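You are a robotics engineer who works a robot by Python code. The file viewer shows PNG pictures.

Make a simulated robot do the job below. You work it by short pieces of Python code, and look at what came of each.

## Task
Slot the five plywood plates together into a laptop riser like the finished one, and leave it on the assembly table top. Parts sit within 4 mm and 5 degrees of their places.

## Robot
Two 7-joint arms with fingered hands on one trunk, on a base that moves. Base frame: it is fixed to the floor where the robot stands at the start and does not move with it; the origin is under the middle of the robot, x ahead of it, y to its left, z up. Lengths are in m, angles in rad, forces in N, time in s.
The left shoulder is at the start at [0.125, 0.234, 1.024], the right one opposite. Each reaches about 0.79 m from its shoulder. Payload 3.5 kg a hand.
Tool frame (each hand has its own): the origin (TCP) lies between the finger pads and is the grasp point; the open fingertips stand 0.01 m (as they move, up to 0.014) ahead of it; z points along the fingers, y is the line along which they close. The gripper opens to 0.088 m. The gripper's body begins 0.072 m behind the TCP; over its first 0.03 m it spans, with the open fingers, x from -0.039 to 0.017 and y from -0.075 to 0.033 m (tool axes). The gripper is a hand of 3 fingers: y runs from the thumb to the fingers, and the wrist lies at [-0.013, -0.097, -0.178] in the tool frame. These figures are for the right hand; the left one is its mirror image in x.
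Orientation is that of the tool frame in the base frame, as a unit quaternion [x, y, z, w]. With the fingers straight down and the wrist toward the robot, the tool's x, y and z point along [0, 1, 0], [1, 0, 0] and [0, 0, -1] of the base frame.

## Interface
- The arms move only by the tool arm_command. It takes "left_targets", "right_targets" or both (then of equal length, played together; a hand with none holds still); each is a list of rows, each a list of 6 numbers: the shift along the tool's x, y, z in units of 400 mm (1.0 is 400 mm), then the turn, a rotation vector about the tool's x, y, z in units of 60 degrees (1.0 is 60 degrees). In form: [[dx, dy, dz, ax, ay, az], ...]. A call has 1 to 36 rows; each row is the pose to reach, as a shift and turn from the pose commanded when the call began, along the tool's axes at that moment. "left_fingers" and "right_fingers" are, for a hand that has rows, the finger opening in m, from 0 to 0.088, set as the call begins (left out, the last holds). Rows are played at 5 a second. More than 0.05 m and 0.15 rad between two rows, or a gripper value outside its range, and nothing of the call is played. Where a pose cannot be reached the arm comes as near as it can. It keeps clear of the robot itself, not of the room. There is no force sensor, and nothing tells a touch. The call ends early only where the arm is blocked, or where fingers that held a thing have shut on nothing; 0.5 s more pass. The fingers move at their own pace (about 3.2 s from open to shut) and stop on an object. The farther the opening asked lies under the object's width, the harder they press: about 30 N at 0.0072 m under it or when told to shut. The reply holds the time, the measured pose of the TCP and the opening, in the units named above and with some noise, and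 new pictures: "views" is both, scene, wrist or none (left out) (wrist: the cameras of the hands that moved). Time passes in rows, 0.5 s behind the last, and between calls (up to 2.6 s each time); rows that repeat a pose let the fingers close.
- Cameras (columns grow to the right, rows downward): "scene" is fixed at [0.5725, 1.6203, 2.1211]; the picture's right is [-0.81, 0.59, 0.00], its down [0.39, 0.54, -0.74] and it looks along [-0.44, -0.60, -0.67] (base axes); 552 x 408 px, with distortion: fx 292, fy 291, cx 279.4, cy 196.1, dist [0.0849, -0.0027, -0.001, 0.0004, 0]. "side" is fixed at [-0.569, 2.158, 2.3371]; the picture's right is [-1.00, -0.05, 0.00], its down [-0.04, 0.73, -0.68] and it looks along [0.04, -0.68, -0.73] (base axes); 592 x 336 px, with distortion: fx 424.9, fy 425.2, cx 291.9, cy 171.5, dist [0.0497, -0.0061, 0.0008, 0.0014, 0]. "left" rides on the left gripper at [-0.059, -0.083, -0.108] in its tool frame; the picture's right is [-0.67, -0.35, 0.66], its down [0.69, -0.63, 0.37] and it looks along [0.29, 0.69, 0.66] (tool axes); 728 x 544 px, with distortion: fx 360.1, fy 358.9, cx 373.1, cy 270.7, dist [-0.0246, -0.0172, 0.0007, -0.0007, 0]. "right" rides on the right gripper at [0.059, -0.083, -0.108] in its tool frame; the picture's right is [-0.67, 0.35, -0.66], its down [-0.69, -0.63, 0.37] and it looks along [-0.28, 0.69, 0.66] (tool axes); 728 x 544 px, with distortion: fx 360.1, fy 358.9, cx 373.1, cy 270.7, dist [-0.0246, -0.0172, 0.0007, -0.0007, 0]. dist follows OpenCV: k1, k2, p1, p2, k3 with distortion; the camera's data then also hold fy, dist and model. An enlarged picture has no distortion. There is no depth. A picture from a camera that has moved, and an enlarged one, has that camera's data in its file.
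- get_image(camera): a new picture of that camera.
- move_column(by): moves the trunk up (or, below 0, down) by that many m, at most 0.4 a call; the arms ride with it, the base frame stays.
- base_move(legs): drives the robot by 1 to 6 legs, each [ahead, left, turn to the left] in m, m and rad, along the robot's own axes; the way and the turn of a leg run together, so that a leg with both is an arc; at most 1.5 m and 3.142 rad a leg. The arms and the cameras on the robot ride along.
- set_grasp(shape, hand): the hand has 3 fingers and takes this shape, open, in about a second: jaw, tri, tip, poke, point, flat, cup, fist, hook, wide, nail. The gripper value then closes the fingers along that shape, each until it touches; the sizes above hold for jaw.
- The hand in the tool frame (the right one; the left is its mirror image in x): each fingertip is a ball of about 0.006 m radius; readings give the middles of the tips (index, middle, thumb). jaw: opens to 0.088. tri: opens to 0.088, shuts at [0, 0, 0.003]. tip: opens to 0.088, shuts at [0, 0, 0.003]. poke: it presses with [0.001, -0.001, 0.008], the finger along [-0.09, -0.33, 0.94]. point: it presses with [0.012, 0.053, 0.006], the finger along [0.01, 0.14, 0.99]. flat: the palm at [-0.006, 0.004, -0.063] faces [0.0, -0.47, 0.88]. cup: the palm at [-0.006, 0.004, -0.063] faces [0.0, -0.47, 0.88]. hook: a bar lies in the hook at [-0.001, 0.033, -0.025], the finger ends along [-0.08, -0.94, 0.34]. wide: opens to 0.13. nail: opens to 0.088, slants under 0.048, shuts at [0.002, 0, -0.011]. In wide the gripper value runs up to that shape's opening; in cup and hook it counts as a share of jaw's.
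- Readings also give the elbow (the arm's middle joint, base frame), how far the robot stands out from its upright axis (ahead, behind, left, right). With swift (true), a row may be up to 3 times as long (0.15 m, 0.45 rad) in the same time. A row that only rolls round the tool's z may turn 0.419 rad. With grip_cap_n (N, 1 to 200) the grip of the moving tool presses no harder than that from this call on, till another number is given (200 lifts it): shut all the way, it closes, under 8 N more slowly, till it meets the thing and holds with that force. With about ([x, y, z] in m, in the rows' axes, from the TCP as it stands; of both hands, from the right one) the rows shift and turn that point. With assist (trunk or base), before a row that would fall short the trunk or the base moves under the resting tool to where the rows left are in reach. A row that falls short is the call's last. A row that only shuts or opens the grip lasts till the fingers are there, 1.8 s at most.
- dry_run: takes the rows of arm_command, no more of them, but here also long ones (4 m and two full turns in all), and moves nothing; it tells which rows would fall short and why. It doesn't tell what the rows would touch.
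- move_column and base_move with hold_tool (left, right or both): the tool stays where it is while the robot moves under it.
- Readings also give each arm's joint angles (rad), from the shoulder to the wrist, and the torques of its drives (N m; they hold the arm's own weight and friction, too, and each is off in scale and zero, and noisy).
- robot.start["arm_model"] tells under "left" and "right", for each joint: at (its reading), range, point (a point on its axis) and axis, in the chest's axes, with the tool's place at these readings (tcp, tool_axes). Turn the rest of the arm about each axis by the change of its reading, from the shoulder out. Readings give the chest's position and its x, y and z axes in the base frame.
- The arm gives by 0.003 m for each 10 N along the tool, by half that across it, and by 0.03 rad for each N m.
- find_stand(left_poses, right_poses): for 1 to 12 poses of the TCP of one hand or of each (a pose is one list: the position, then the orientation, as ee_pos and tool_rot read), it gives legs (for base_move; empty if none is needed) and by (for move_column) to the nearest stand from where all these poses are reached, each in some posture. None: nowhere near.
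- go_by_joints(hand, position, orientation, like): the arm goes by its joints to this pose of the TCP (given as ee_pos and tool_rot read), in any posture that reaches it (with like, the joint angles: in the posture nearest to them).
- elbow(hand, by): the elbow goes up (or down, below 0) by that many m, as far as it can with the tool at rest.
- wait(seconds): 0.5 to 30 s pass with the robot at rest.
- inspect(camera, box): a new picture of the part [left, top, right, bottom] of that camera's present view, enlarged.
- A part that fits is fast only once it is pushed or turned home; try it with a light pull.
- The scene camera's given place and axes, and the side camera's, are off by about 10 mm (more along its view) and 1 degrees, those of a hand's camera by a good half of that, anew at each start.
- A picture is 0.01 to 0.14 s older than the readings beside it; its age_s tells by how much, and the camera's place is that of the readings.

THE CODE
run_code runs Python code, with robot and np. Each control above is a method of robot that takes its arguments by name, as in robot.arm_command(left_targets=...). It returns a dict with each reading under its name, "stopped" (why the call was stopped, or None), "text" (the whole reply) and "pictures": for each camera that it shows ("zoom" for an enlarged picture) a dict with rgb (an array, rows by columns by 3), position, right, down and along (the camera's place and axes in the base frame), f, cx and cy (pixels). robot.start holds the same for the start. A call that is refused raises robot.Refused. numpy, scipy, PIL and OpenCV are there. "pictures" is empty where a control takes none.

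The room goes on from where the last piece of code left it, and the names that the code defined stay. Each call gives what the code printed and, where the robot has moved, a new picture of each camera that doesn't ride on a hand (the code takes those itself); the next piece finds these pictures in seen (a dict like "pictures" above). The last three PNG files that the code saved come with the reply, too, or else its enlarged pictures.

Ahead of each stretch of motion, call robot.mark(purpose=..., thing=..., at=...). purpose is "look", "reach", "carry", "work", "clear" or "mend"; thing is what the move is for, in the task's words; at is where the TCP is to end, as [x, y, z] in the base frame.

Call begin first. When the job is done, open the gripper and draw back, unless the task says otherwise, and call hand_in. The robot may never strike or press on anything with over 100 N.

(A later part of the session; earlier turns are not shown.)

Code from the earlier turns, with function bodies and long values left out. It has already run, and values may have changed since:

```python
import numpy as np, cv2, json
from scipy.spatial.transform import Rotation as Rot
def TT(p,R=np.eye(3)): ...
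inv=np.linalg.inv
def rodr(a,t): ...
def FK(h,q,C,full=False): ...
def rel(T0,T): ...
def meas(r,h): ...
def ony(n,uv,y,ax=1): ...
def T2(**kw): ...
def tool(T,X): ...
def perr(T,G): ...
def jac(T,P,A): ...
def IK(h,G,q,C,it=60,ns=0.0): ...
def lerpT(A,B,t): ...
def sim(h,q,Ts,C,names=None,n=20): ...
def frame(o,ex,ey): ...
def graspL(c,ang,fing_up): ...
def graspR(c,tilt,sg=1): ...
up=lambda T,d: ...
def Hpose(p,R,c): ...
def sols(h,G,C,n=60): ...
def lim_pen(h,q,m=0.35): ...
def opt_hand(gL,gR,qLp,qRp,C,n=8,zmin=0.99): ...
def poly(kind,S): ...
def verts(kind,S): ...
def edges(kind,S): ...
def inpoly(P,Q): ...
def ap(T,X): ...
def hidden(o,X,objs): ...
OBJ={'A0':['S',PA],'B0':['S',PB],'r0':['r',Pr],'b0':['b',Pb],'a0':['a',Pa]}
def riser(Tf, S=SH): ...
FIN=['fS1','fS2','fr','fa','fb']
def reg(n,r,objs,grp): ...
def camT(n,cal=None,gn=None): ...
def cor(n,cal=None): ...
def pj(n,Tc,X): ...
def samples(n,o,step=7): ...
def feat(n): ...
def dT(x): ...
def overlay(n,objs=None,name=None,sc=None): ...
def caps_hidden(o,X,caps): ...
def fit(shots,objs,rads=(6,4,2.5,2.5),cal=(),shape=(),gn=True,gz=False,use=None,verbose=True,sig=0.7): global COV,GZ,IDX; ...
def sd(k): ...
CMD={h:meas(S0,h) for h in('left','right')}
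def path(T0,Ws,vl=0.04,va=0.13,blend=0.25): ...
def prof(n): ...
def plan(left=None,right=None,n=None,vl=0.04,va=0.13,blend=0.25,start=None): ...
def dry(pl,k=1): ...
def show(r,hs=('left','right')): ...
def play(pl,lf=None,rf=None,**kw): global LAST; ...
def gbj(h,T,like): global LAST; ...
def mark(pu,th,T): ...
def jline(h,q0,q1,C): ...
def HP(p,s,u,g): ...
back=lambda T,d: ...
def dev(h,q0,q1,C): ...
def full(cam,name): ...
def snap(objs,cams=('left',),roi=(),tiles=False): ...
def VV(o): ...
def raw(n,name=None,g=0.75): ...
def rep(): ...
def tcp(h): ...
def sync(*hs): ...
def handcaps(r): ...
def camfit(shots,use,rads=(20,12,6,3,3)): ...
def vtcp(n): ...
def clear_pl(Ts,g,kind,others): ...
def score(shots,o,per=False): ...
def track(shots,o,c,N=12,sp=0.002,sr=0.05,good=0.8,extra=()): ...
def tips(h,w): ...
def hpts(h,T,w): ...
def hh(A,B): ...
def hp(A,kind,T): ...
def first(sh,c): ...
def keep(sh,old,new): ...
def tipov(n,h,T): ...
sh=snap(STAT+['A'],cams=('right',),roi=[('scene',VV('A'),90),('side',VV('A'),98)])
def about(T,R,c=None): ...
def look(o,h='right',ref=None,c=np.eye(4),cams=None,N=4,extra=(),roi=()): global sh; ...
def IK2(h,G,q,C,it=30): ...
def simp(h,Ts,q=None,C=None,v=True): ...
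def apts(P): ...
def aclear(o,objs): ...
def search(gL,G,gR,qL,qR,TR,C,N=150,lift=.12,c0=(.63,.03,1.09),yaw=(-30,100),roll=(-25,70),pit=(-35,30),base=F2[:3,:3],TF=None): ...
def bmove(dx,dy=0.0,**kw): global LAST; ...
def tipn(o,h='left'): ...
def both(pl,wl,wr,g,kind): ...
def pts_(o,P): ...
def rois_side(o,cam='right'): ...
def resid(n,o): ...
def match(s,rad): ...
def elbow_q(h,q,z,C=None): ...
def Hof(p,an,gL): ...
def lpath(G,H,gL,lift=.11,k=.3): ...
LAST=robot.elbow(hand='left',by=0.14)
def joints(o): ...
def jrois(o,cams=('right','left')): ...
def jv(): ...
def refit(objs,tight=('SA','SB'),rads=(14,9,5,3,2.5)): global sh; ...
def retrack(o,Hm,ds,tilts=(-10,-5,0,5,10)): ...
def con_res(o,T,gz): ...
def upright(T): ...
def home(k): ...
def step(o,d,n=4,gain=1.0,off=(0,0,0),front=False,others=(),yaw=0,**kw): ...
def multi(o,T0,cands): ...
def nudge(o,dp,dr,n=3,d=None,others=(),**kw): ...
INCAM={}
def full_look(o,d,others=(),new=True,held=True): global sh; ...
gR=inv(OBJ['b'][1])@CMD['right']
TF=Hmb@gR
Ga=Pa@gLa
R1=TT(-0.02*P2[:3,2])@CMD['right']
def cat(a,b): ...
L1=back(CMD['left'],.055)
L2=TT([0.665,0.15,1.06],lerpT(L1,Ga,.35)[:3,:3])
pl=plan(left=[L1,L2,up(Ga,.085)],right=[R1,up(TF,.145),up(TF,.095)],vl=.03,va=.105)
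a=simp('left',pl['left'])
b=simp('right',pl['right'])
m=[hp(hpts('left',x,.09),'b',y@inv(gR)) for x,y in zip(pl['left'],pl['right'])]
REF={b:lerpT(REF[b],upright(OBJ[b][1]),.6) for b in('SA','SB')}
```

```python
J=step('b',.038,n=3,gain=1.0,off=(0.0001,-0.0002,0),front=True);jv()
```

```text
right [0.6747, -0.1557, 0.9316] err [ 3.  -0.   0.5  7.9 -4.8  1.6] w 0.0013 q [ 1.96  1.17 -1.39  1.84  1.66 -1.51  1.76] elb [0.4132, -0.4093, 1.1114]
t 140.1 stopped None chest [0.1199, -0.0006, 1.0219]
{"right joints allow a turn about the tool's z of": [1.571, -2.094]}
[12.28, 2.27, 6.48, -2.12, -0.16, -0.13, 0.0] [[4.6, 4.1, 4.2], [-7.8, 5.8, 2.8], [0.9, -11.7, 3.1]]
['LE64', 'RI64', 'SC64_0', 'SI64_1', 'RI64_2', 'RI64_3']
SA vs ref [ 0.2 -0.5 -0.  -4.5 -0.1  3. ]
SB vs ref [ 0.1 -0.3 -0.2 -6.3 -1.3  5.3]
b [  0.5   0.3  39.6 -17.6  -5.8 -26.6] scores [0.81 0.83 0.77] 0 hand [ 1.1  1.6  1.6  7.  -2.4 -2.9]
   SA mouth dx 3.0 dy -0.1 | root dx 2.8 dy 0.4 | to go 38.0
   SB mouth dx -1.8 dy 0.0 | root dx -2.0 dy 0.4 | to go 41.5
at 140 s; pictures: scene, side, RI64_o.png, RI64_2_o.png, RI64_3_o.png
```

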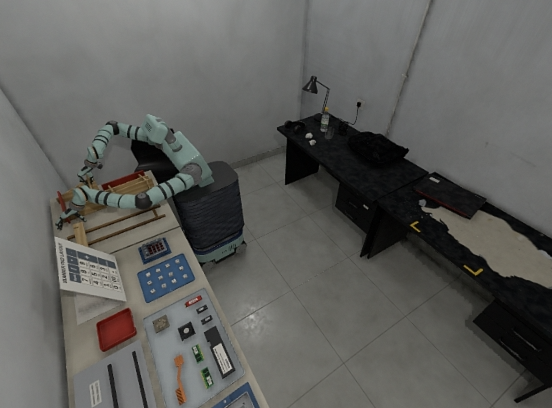

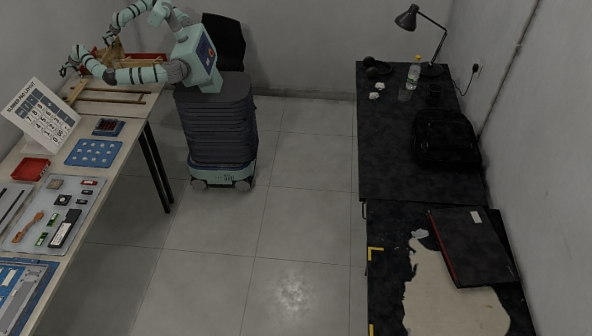

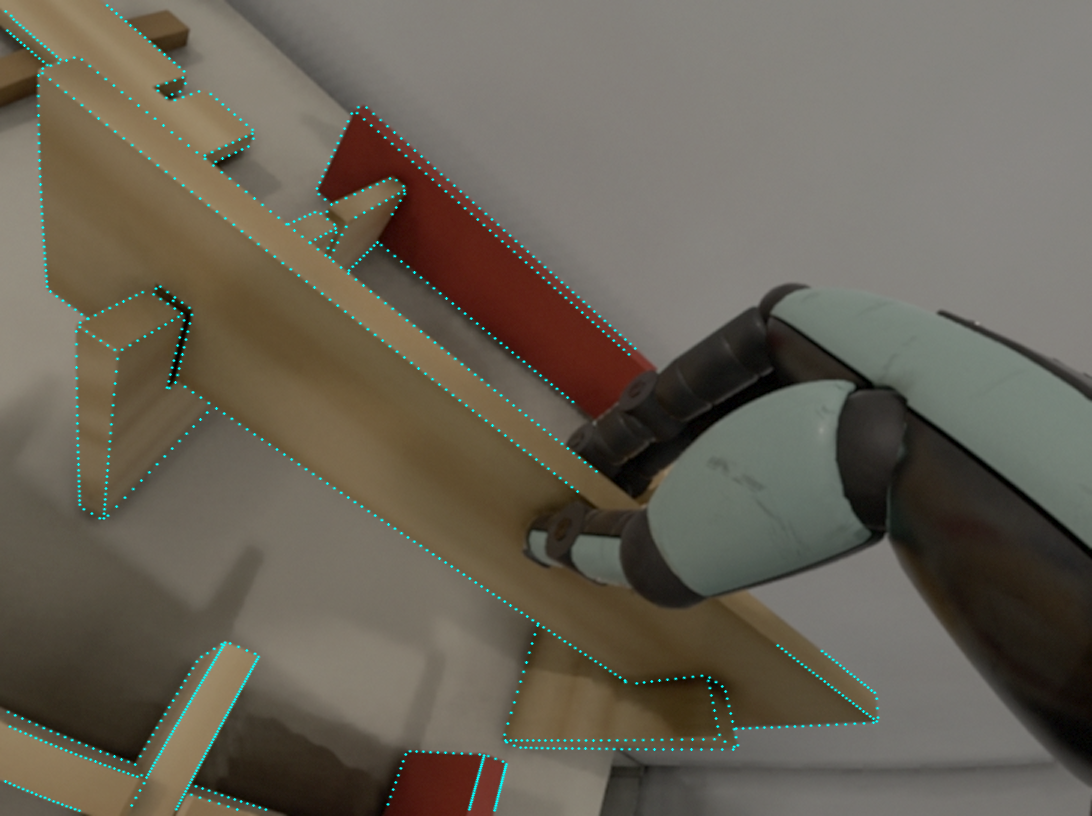

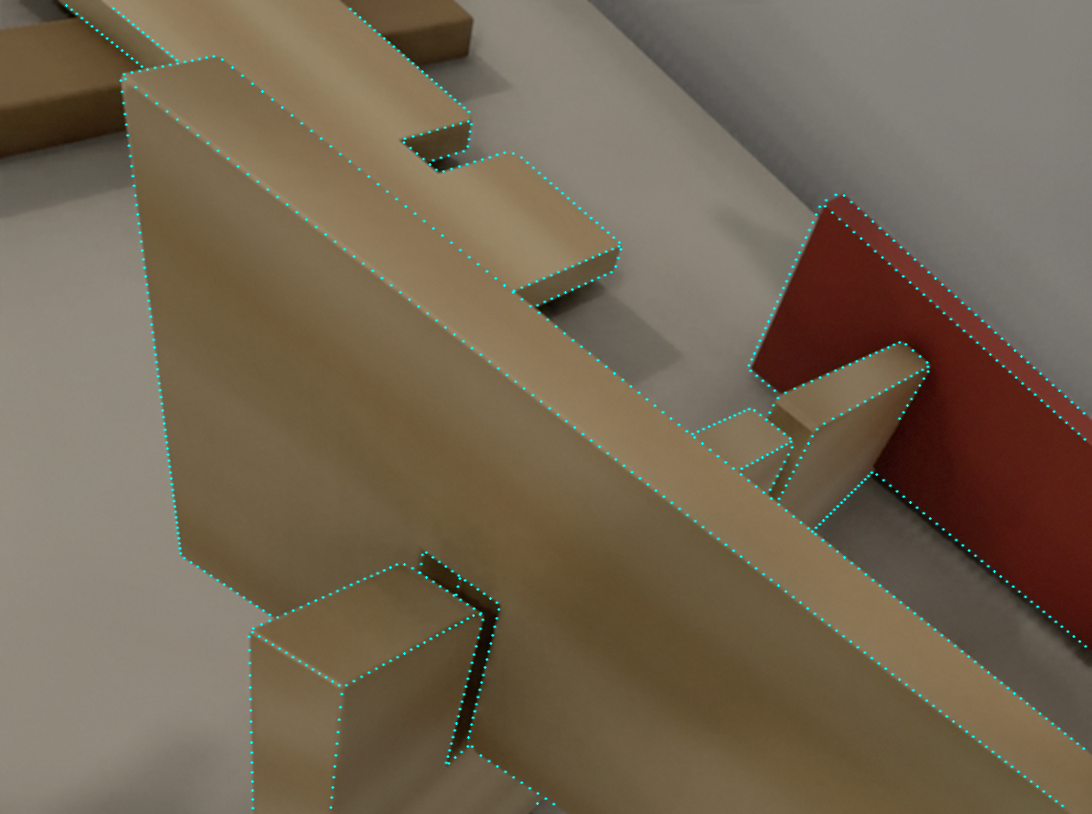

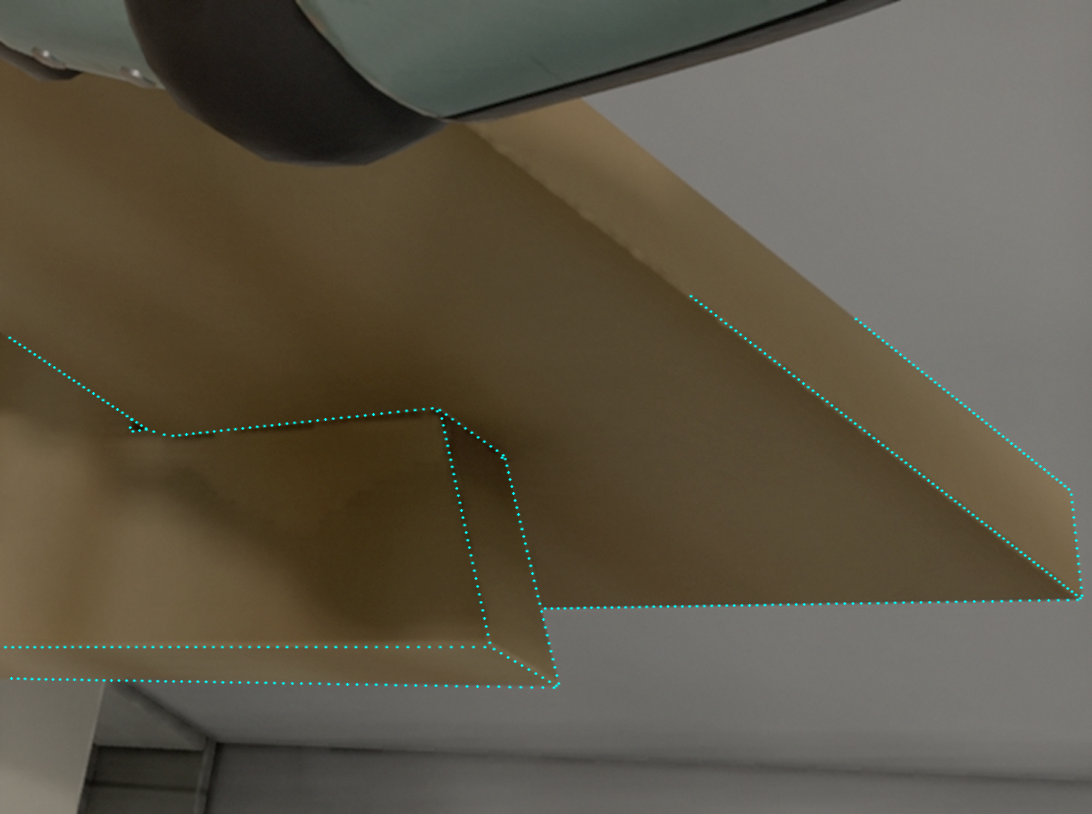

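```python
J=nudge('b',(0,0,1.0),(0,0,27),n=3);jv()
```

```text
right [0.6747, -0.156, 0.9319] err [ 2.7 -0.3 -0.2  5.2 -2.4 -2.7] w 0.0013 q [ 1.96  1.18 -1.38  1.84  1.66 -1.5   1.72] elb [0.4086, -0.4141, 1.1079]
t 140.9 stopped None chest [0.123, 0.0005, 1.0221]
{"right joints allow a turn about the tool's z of": [1.571, -2.094]}
[13.69, 3.52, 8.04, -1.72, -0.33, -0.06, 0.04] [[4.8, 5.0, 4.7], [-7.8, 5.8, 2.8], [0.9, -11.7, 3.1]]
['LE65', 'RI65', 'SC65_0', 'SI65_1', 'RI65_2', 'RI65_3']
SA vs ref [ 0.2 -0.5 -0.1 -5.8 -0.9  3.9]
SB vs ref [ 0.1 -0.  -0.2 -5.  -1.5  5.4]
b [  0.4   0.3  39.4 -18.5  -7.3 -25.7] scores [0.84 0.85 0.75] 0 hand [ 0.7  1.6  0.5  6.6 -0.7 -6.2]
   SA mouth dx 3.0 dy -0.1 | root dx 2.8 dy 0.4 | to go 37.8
   SB mouth dx -1.7 dy -0.1 | root dx -1.9 dy 0.3 | to go 41.5
at 141 s; pictures: scene, side, RI65_o.png, RI65_2_o.png, RI65_3_o.png
```

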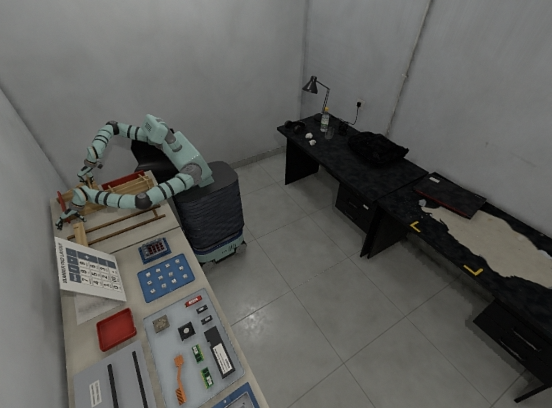

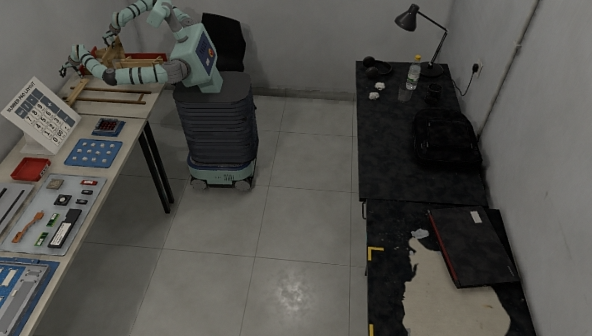

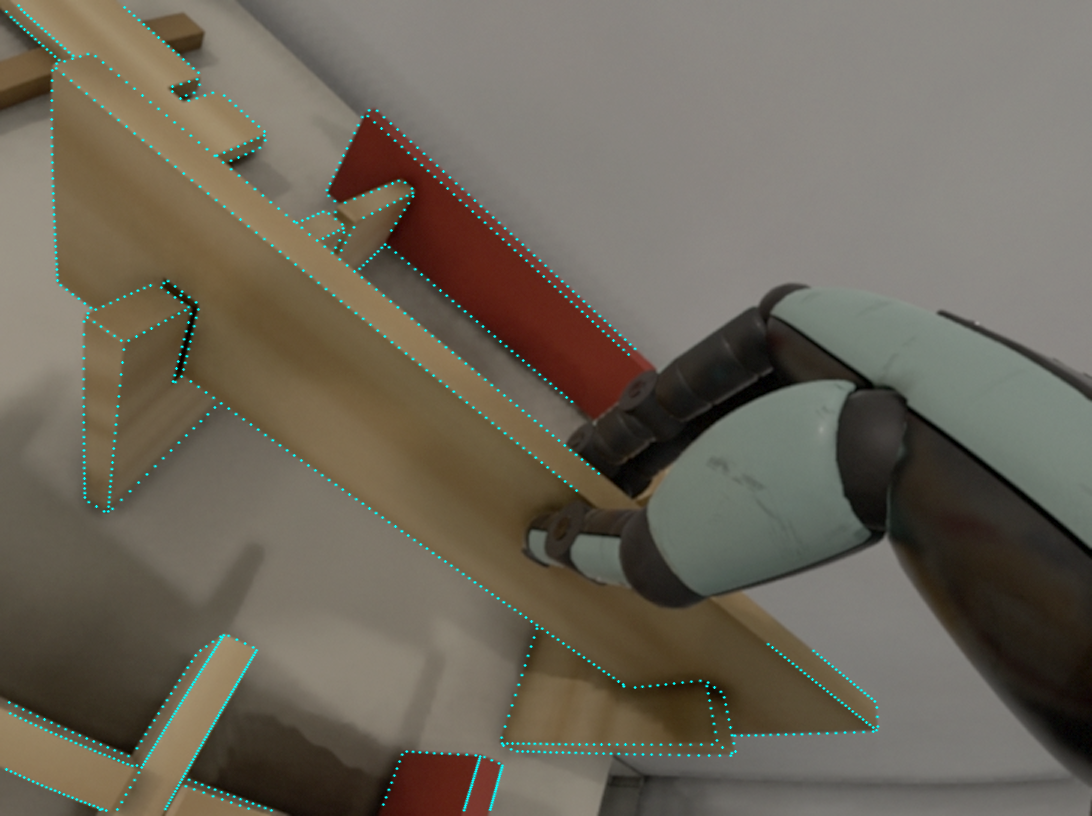

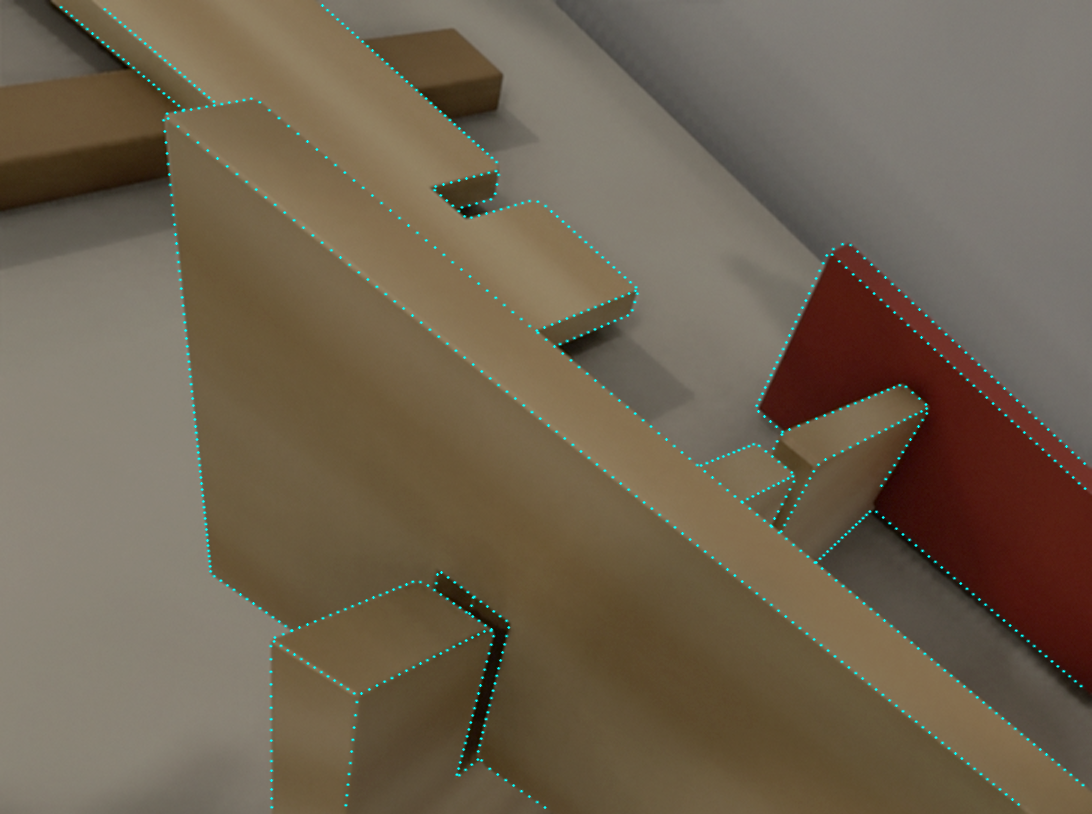

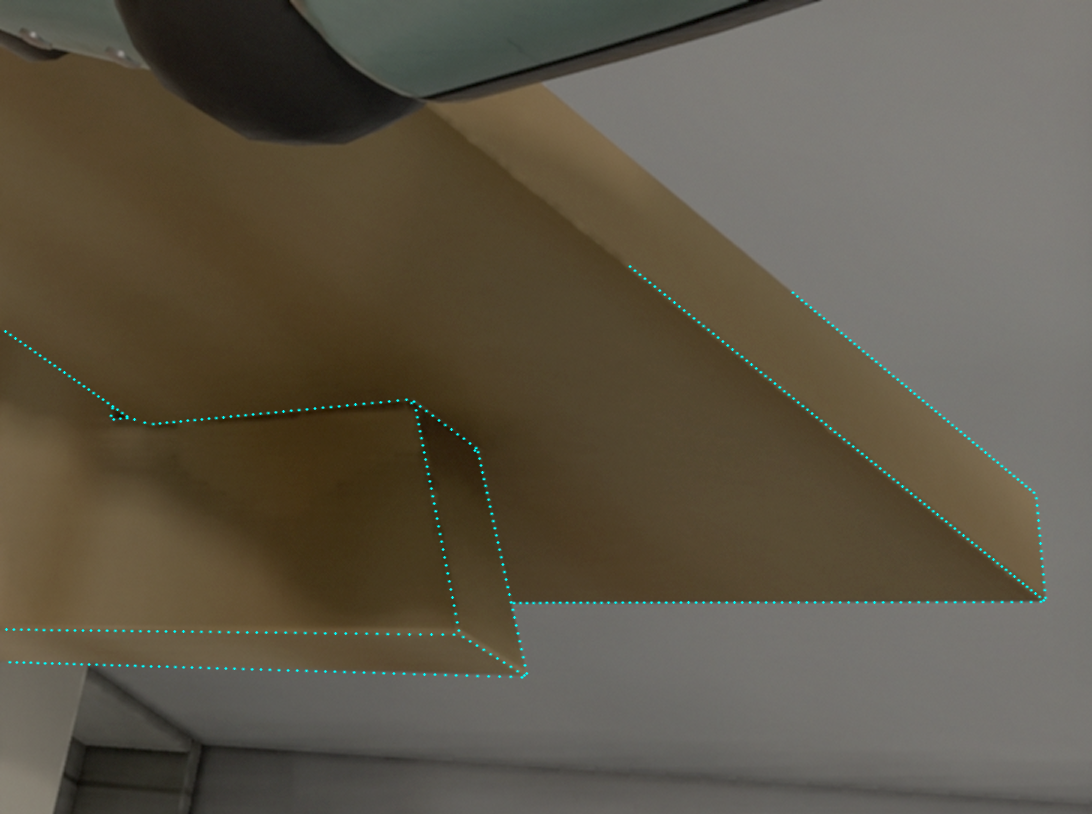

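```python
J=nudge('b',(0,-0.3,2.6),(4,0,0),n=2);jv()
```

```text
right [0.6754, -0.1569, 0.9329] err [ 3.4 -0.8 -1.7  1.2 -2.4 -2.7] w 0.0013 q [ 1.96  1.18 -1.38  1.83  1.66 -1.5   1.71] elb [0.411, -0.4121, 1.1088]
t 141.5 stopped None chest [0.123, 0.0002, 1.0221]
{"right joints allow a turn about the tool's z of": [1.571, -2.094]}
[15.35, 3.06, 8.75, -1.87, -0.42, 0.02, 0.1] [[4.8, 5.0, 4.7], [-8.8, 6.4, 3.1], [0.9, -11.7, 3.1]]
['LE66', 'RI66', 'SC66_0', 'SI66_1', 'RI66_2', 'RI66_3']
SA vs ref [ 0.2 -0.7 -0.   2.5  0.2  5.4]
SB vs ref [-0.  -0.4 -0.1  1.  -1.   8.4]
b [  0.9  -1.1  41.4  -5.6   2.8 -15.9] scores [0.84 0.85 0.69] 7 hand [ 1.4  0.3  0.   3.5  0.9 -4.1]
   SA mouth dx 2.1 dy -0.0 | root dx 2.2 dy 0.3 | to go 40.9
   SB mouth dx -0.7 dy -0.1 | root dx -0.5 dy 0.1 | to go 42.2
at 142 s; pictures: scene, side, RI66_o.png, RI66_2_o.png, RI66_3_o.png
```

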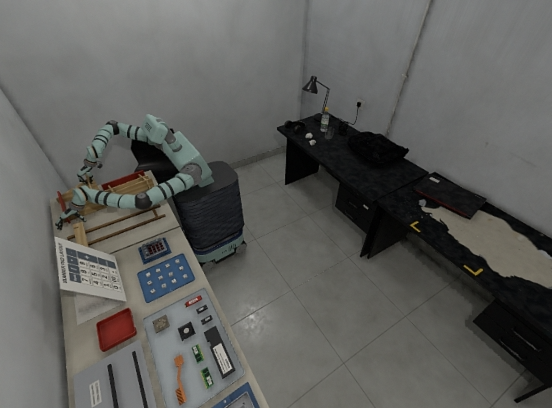

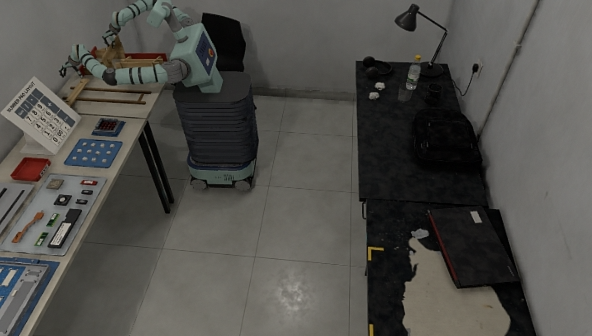

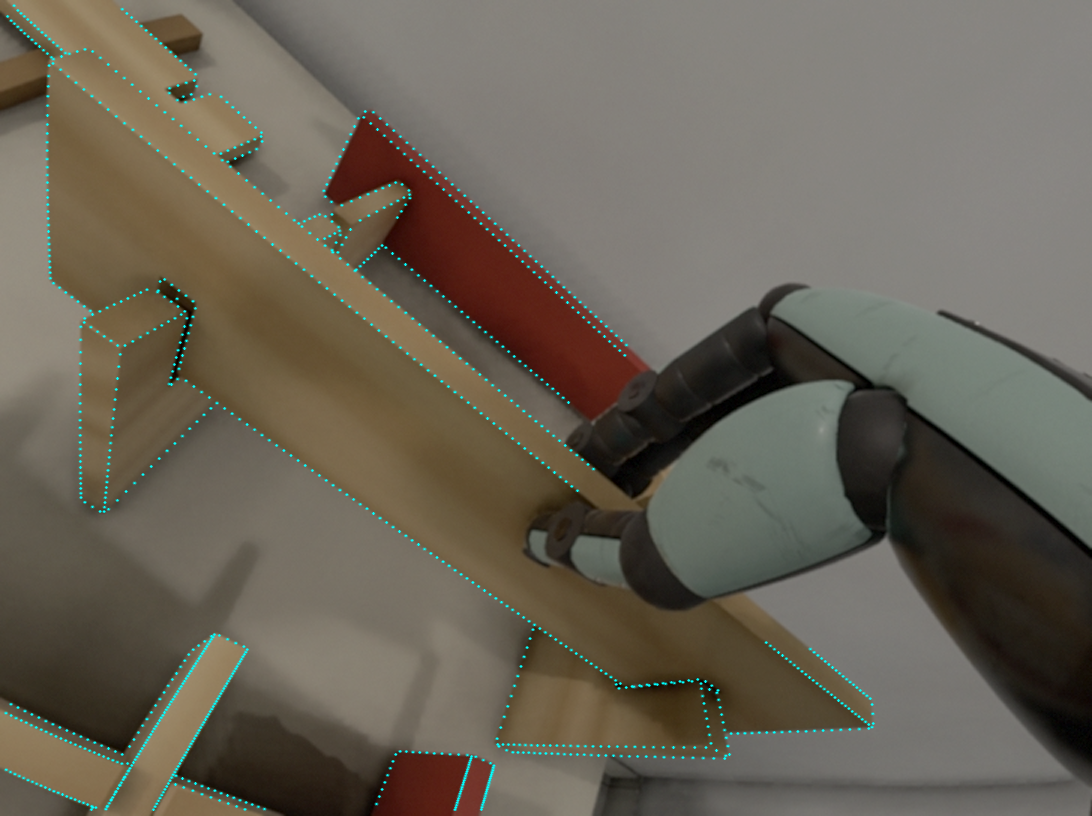

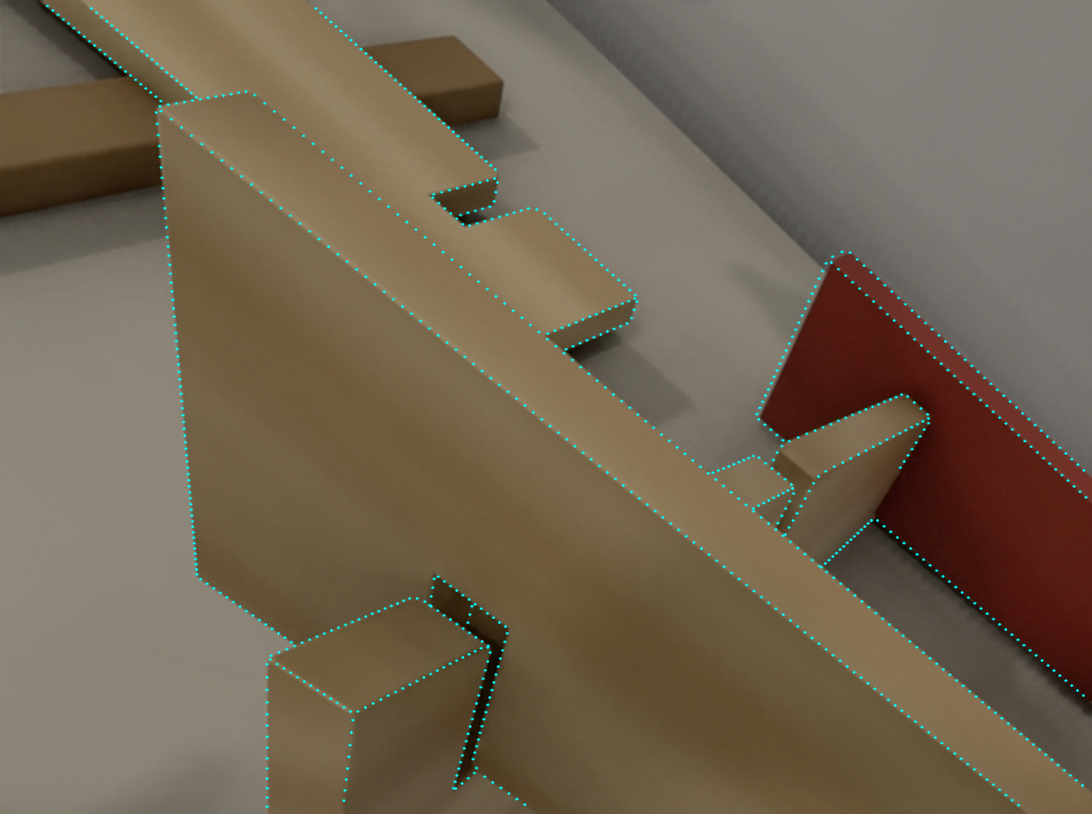

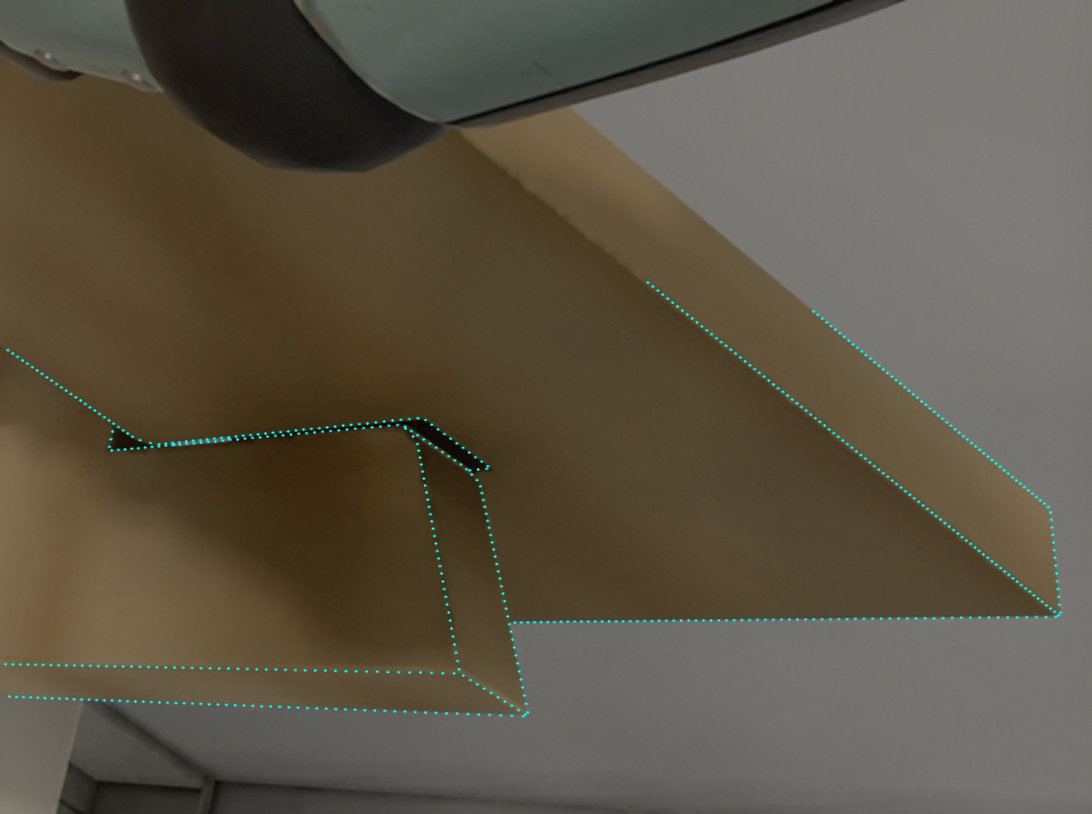

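```python
c=OBJ['b'][1][:3,3];Tn=about(CMD['right'],Rot.from_rotvec(np.array([5,0,15])/1000).as_matrix(),c)
play({'right':[Tn,up(Tn,-.0015),up(Tn,-.0032)]});print(LAST['right_joint torques'])
J=full_look('b',.0385);overlay(first(sh,'right'));jv()
```

```text
right [0.6757, -0.1558, 0.9305] err [ 3.5  0.4 -0.9  4.6 -3.  -3.6] w 0.0008 q [ 1.95  1.18 -1.37  1.84  1.65 -1.48  1.7 ] elb [0.4071, -0.4125, 1.1085]
t 142.4 stopped None chest [0.123, 0.0003, 1.0221]
{"right joints allow a turn about the tool's z of": [1.571, -2.094]}
[15.05, 2.64, 8.73, -2.06, -0.39, 0.04, 0.1]
['LE67', 'RI67', 'SC67_0', 'SI67_1', 'RI67_2', 'RI67_3']
SA vs ref [ 0.2 -0.8 -0.2  0.8 -1.3  5.9]
SB vs ref [ 0.1 -0.4 -0.2 -1.  -1.5  7.6]
b [ 0.8 -1.  38.7  4.   1.8  9.6] scores [0.79 0.82 0.8 ] 0 hand [ 1.3  1.   0.5  5.5 -3.4 -3.9]
   SA mouth dx -0.3 dy 0.5 | root dx -0.2 dy 0.4 | to go 39.4
   SB mouth dx 1.7 dy 0.1 | root dx 1.8 dy -0.1 | to go 38.7
at 142 s; pictures: scene, side, RI67_o.png, RI67_2_o.png, RI67_3_o.png
```

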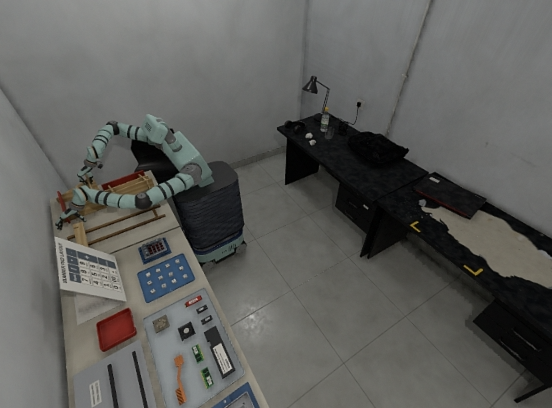

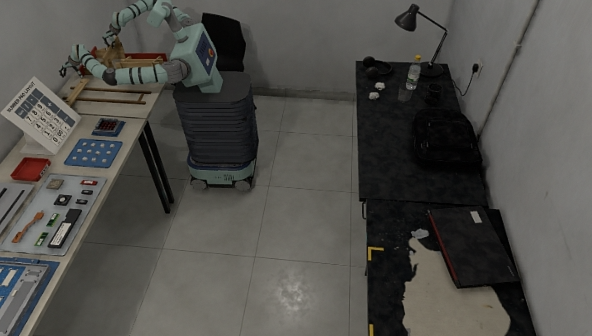

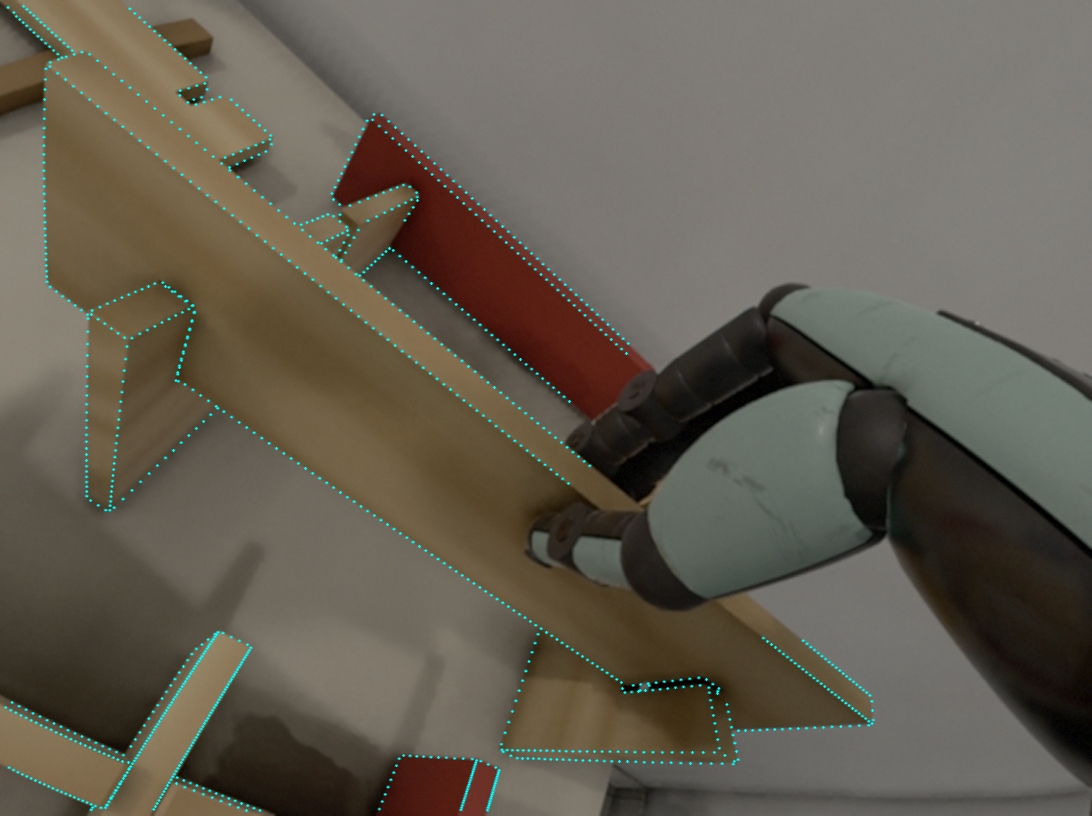

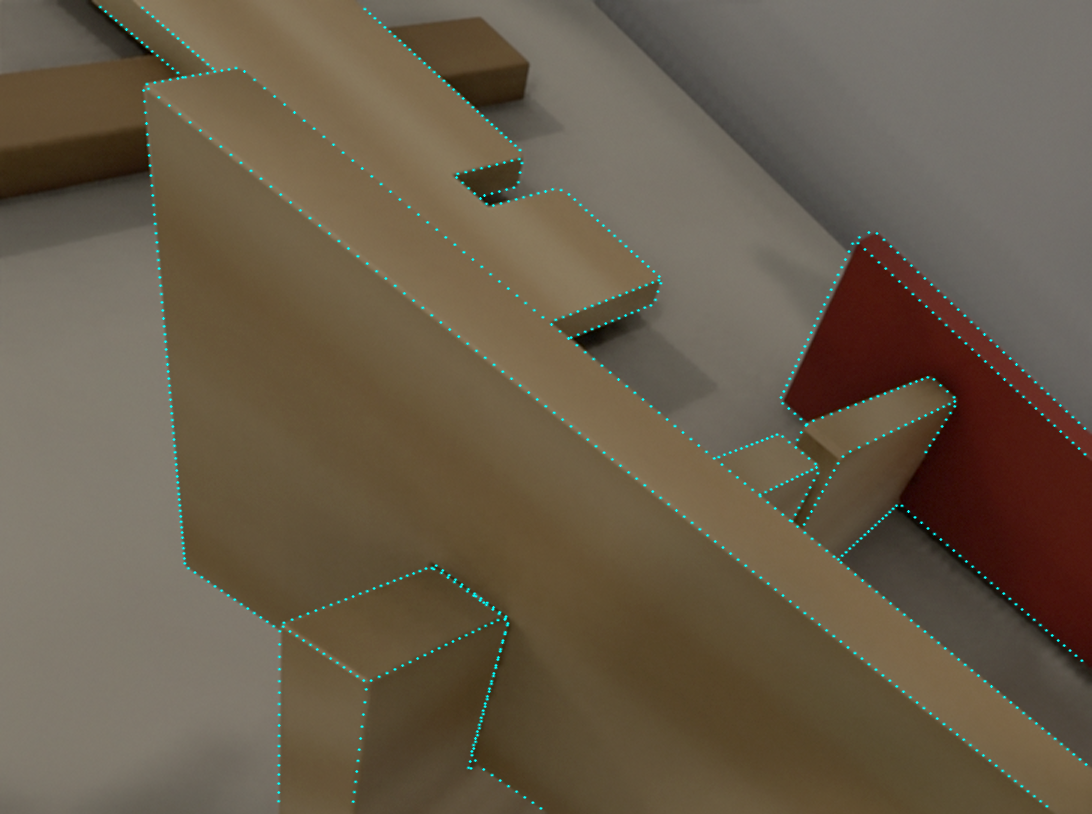

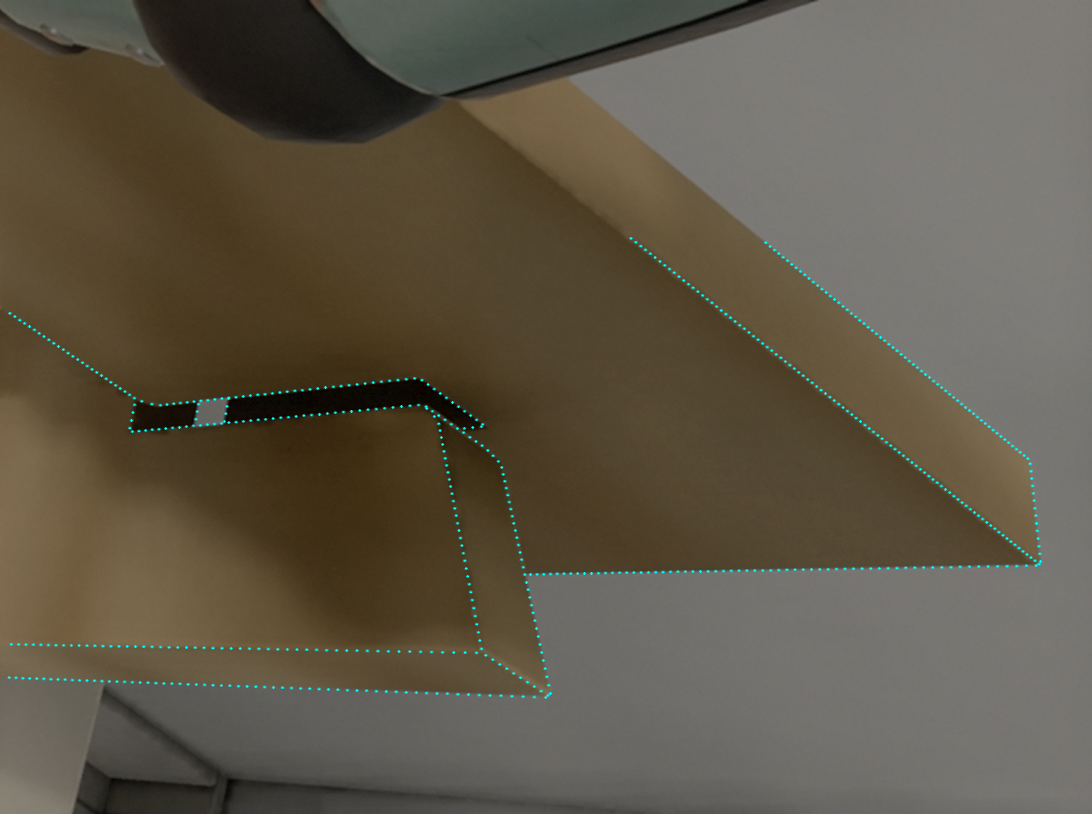

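```python
c=OBJ['b'][1][:3,3];Tn=TT([-0.0012,0,0])@about(CMD['right'],Rot.from_rotvec(np.array([-2,0,-7])/1000).as_matrix(),c)
play({'right':[Tn,up(Tn,-.001),up(Tn,-.004),up(Tn,-.0075)]});print(LAST['right_joint torques'])
J=full_look('b',.0315);overlay(first(sh,'right'));jv()
```

```text
right [0.6754, -0.1559, 0.9243] err [ 4.5  0.2  0.4  6.6 -2.8 -5. ] w 0.0008 q [ 1.94  1.18 -1.38  1.85  1.63 -1.48  1.72] elb [0.407, -0.4143, 1.1036]
t 143.7 stopped None chest [0.1232, 0.0003, 1.0221]
{"right joints allow a turn about the tool's z of": [1.571, -2.094]}
[14.41, 3.26, 8.93, -1.7, -0.42, 0.06, 0.02]
['LE68', 'RI68', 'SC68_0', 'SI68_1', 'RI68_2', 'RI68_3']
SA vs ref [-0.5 -0.6 -0.  -5.  -0.8  3.5]
SB vs ref [ 0.1 -0.5 -0.1 -1.9 -0.8  8.3]
b [-0.6 -0.9 31.3  5.2 -0.2  4. ] scores [0.82 0.82 0.77] 0 hand [ 1.3  1.3  0.5  6.6 -2.6 -6.8]
   SA mouth dx -0.5 dy -0.1 | root dx -0.4 dy -0.5 | to go 31.8
   SB mouth dx -0.2 dy 0.4 | root dx -0.2 dy 0.2 | to go 30.9
at 144 s; pictures: scene, side, RI68_o.png, RI68_2_o.png, RI68_3_o.png
```

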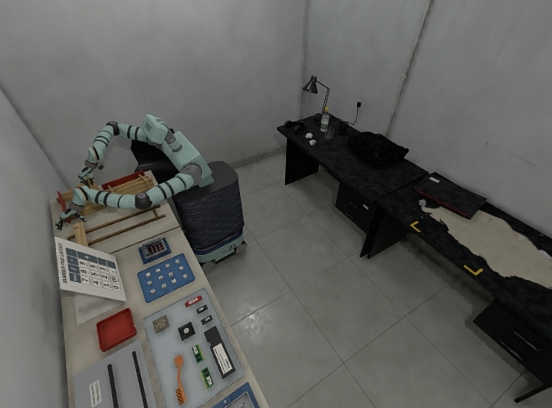

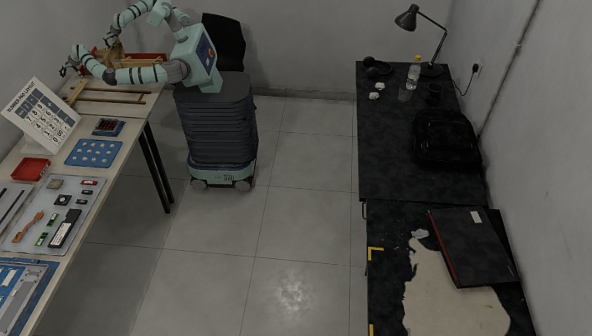

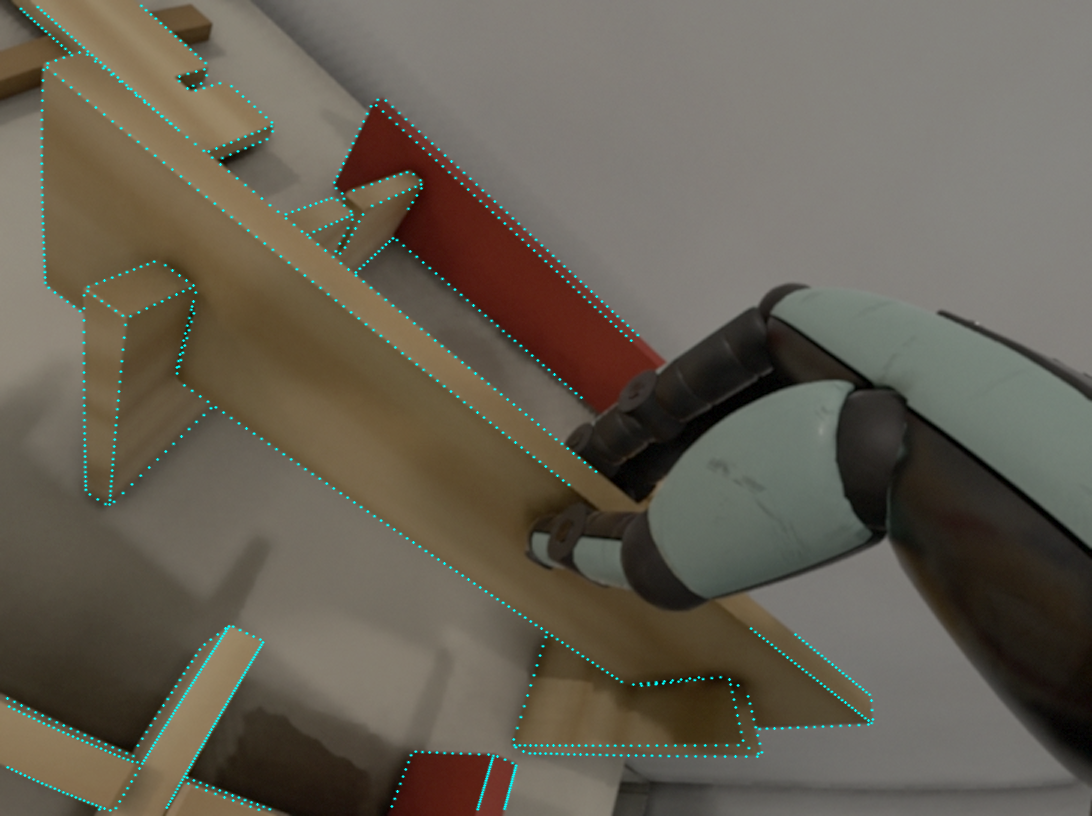

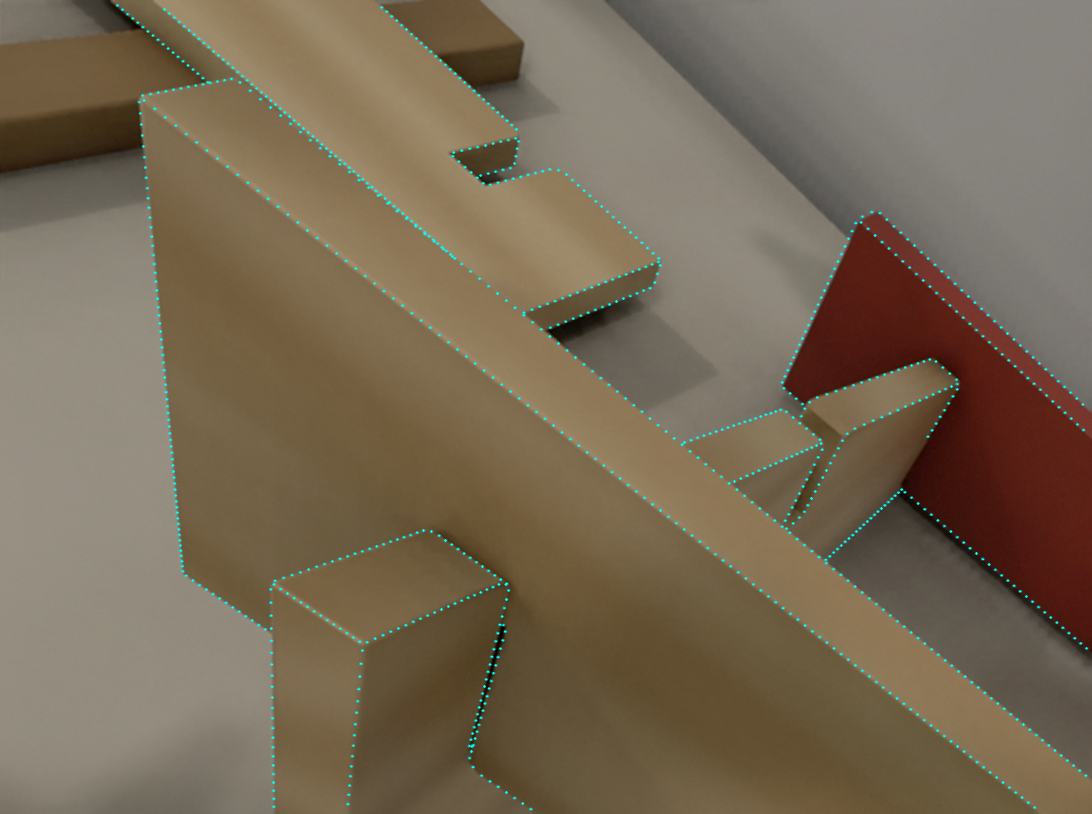

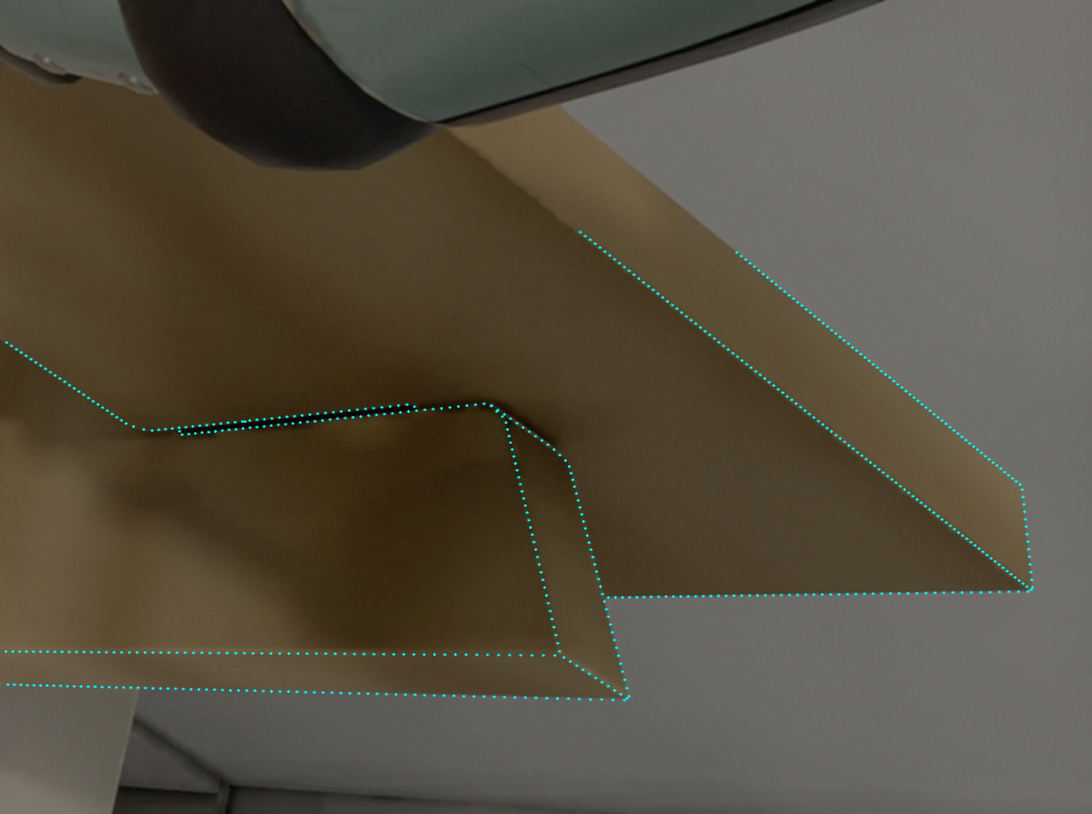

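```python
REF={b:upright(OBJ[b][1]) for b in('SA','SB')}
mark('work','tall rear plywood plate',up(CMD['right'],-.033))
J=nudge('b',(0.4,0,-33.0),(-3,0,0),n=7,d=0);jv()
```

```text
right [0.674, -0.1561, 0.8921] err [ 2.7 -0.   1.2  1.3  3.1 -3.5] w 0.0007 q [ 1.88  1.16 -1.4   1.86  1.55 -1.44  1.74] elb [0.4154, -0.4149, 1.0919]
t 145.6 stopped None chest [0.1194, -0.0002, 1.0236]
{"right joints allow a turn about the tool's z of": [1.571, -2.269]}
[13.92, 2.67, 7.22, -1.32, -0.17, -0.04, 0.05] [[4.9, 3.9, 3.7], [-10.0, 6.3, 3.3], [0.7, -10.5, 3.0]]
['LE69', 'RI69', 'SC69_0', 'SI69_1', 'RI69_2', 'RI69_3']
SA vs ref [-0.7  0.1  0.   0.1 -1.5 -4.1]
SB vs ref [0.  0.5 0.  1.3 0.3 1.1]
b [-0.6  0.4  0.1 -1.2  1.1  5.4] scores [0.84 0.77 0.81] 0 hand [ 1.   1.5  2.2  2.   1.7 -7.5]
   SA mouth dx -0.4 dy -0.3 | root dx -0.3 dy -0.2 | to go 0.1
   SB mouth dx -0.1 dy 0.2 | root dx -0.1 dy 0.3 | to go 0.2
at 146 s; pictures: scene, side, RI69_o.png, RI69_2_o.png, RI69_3_o.png
```

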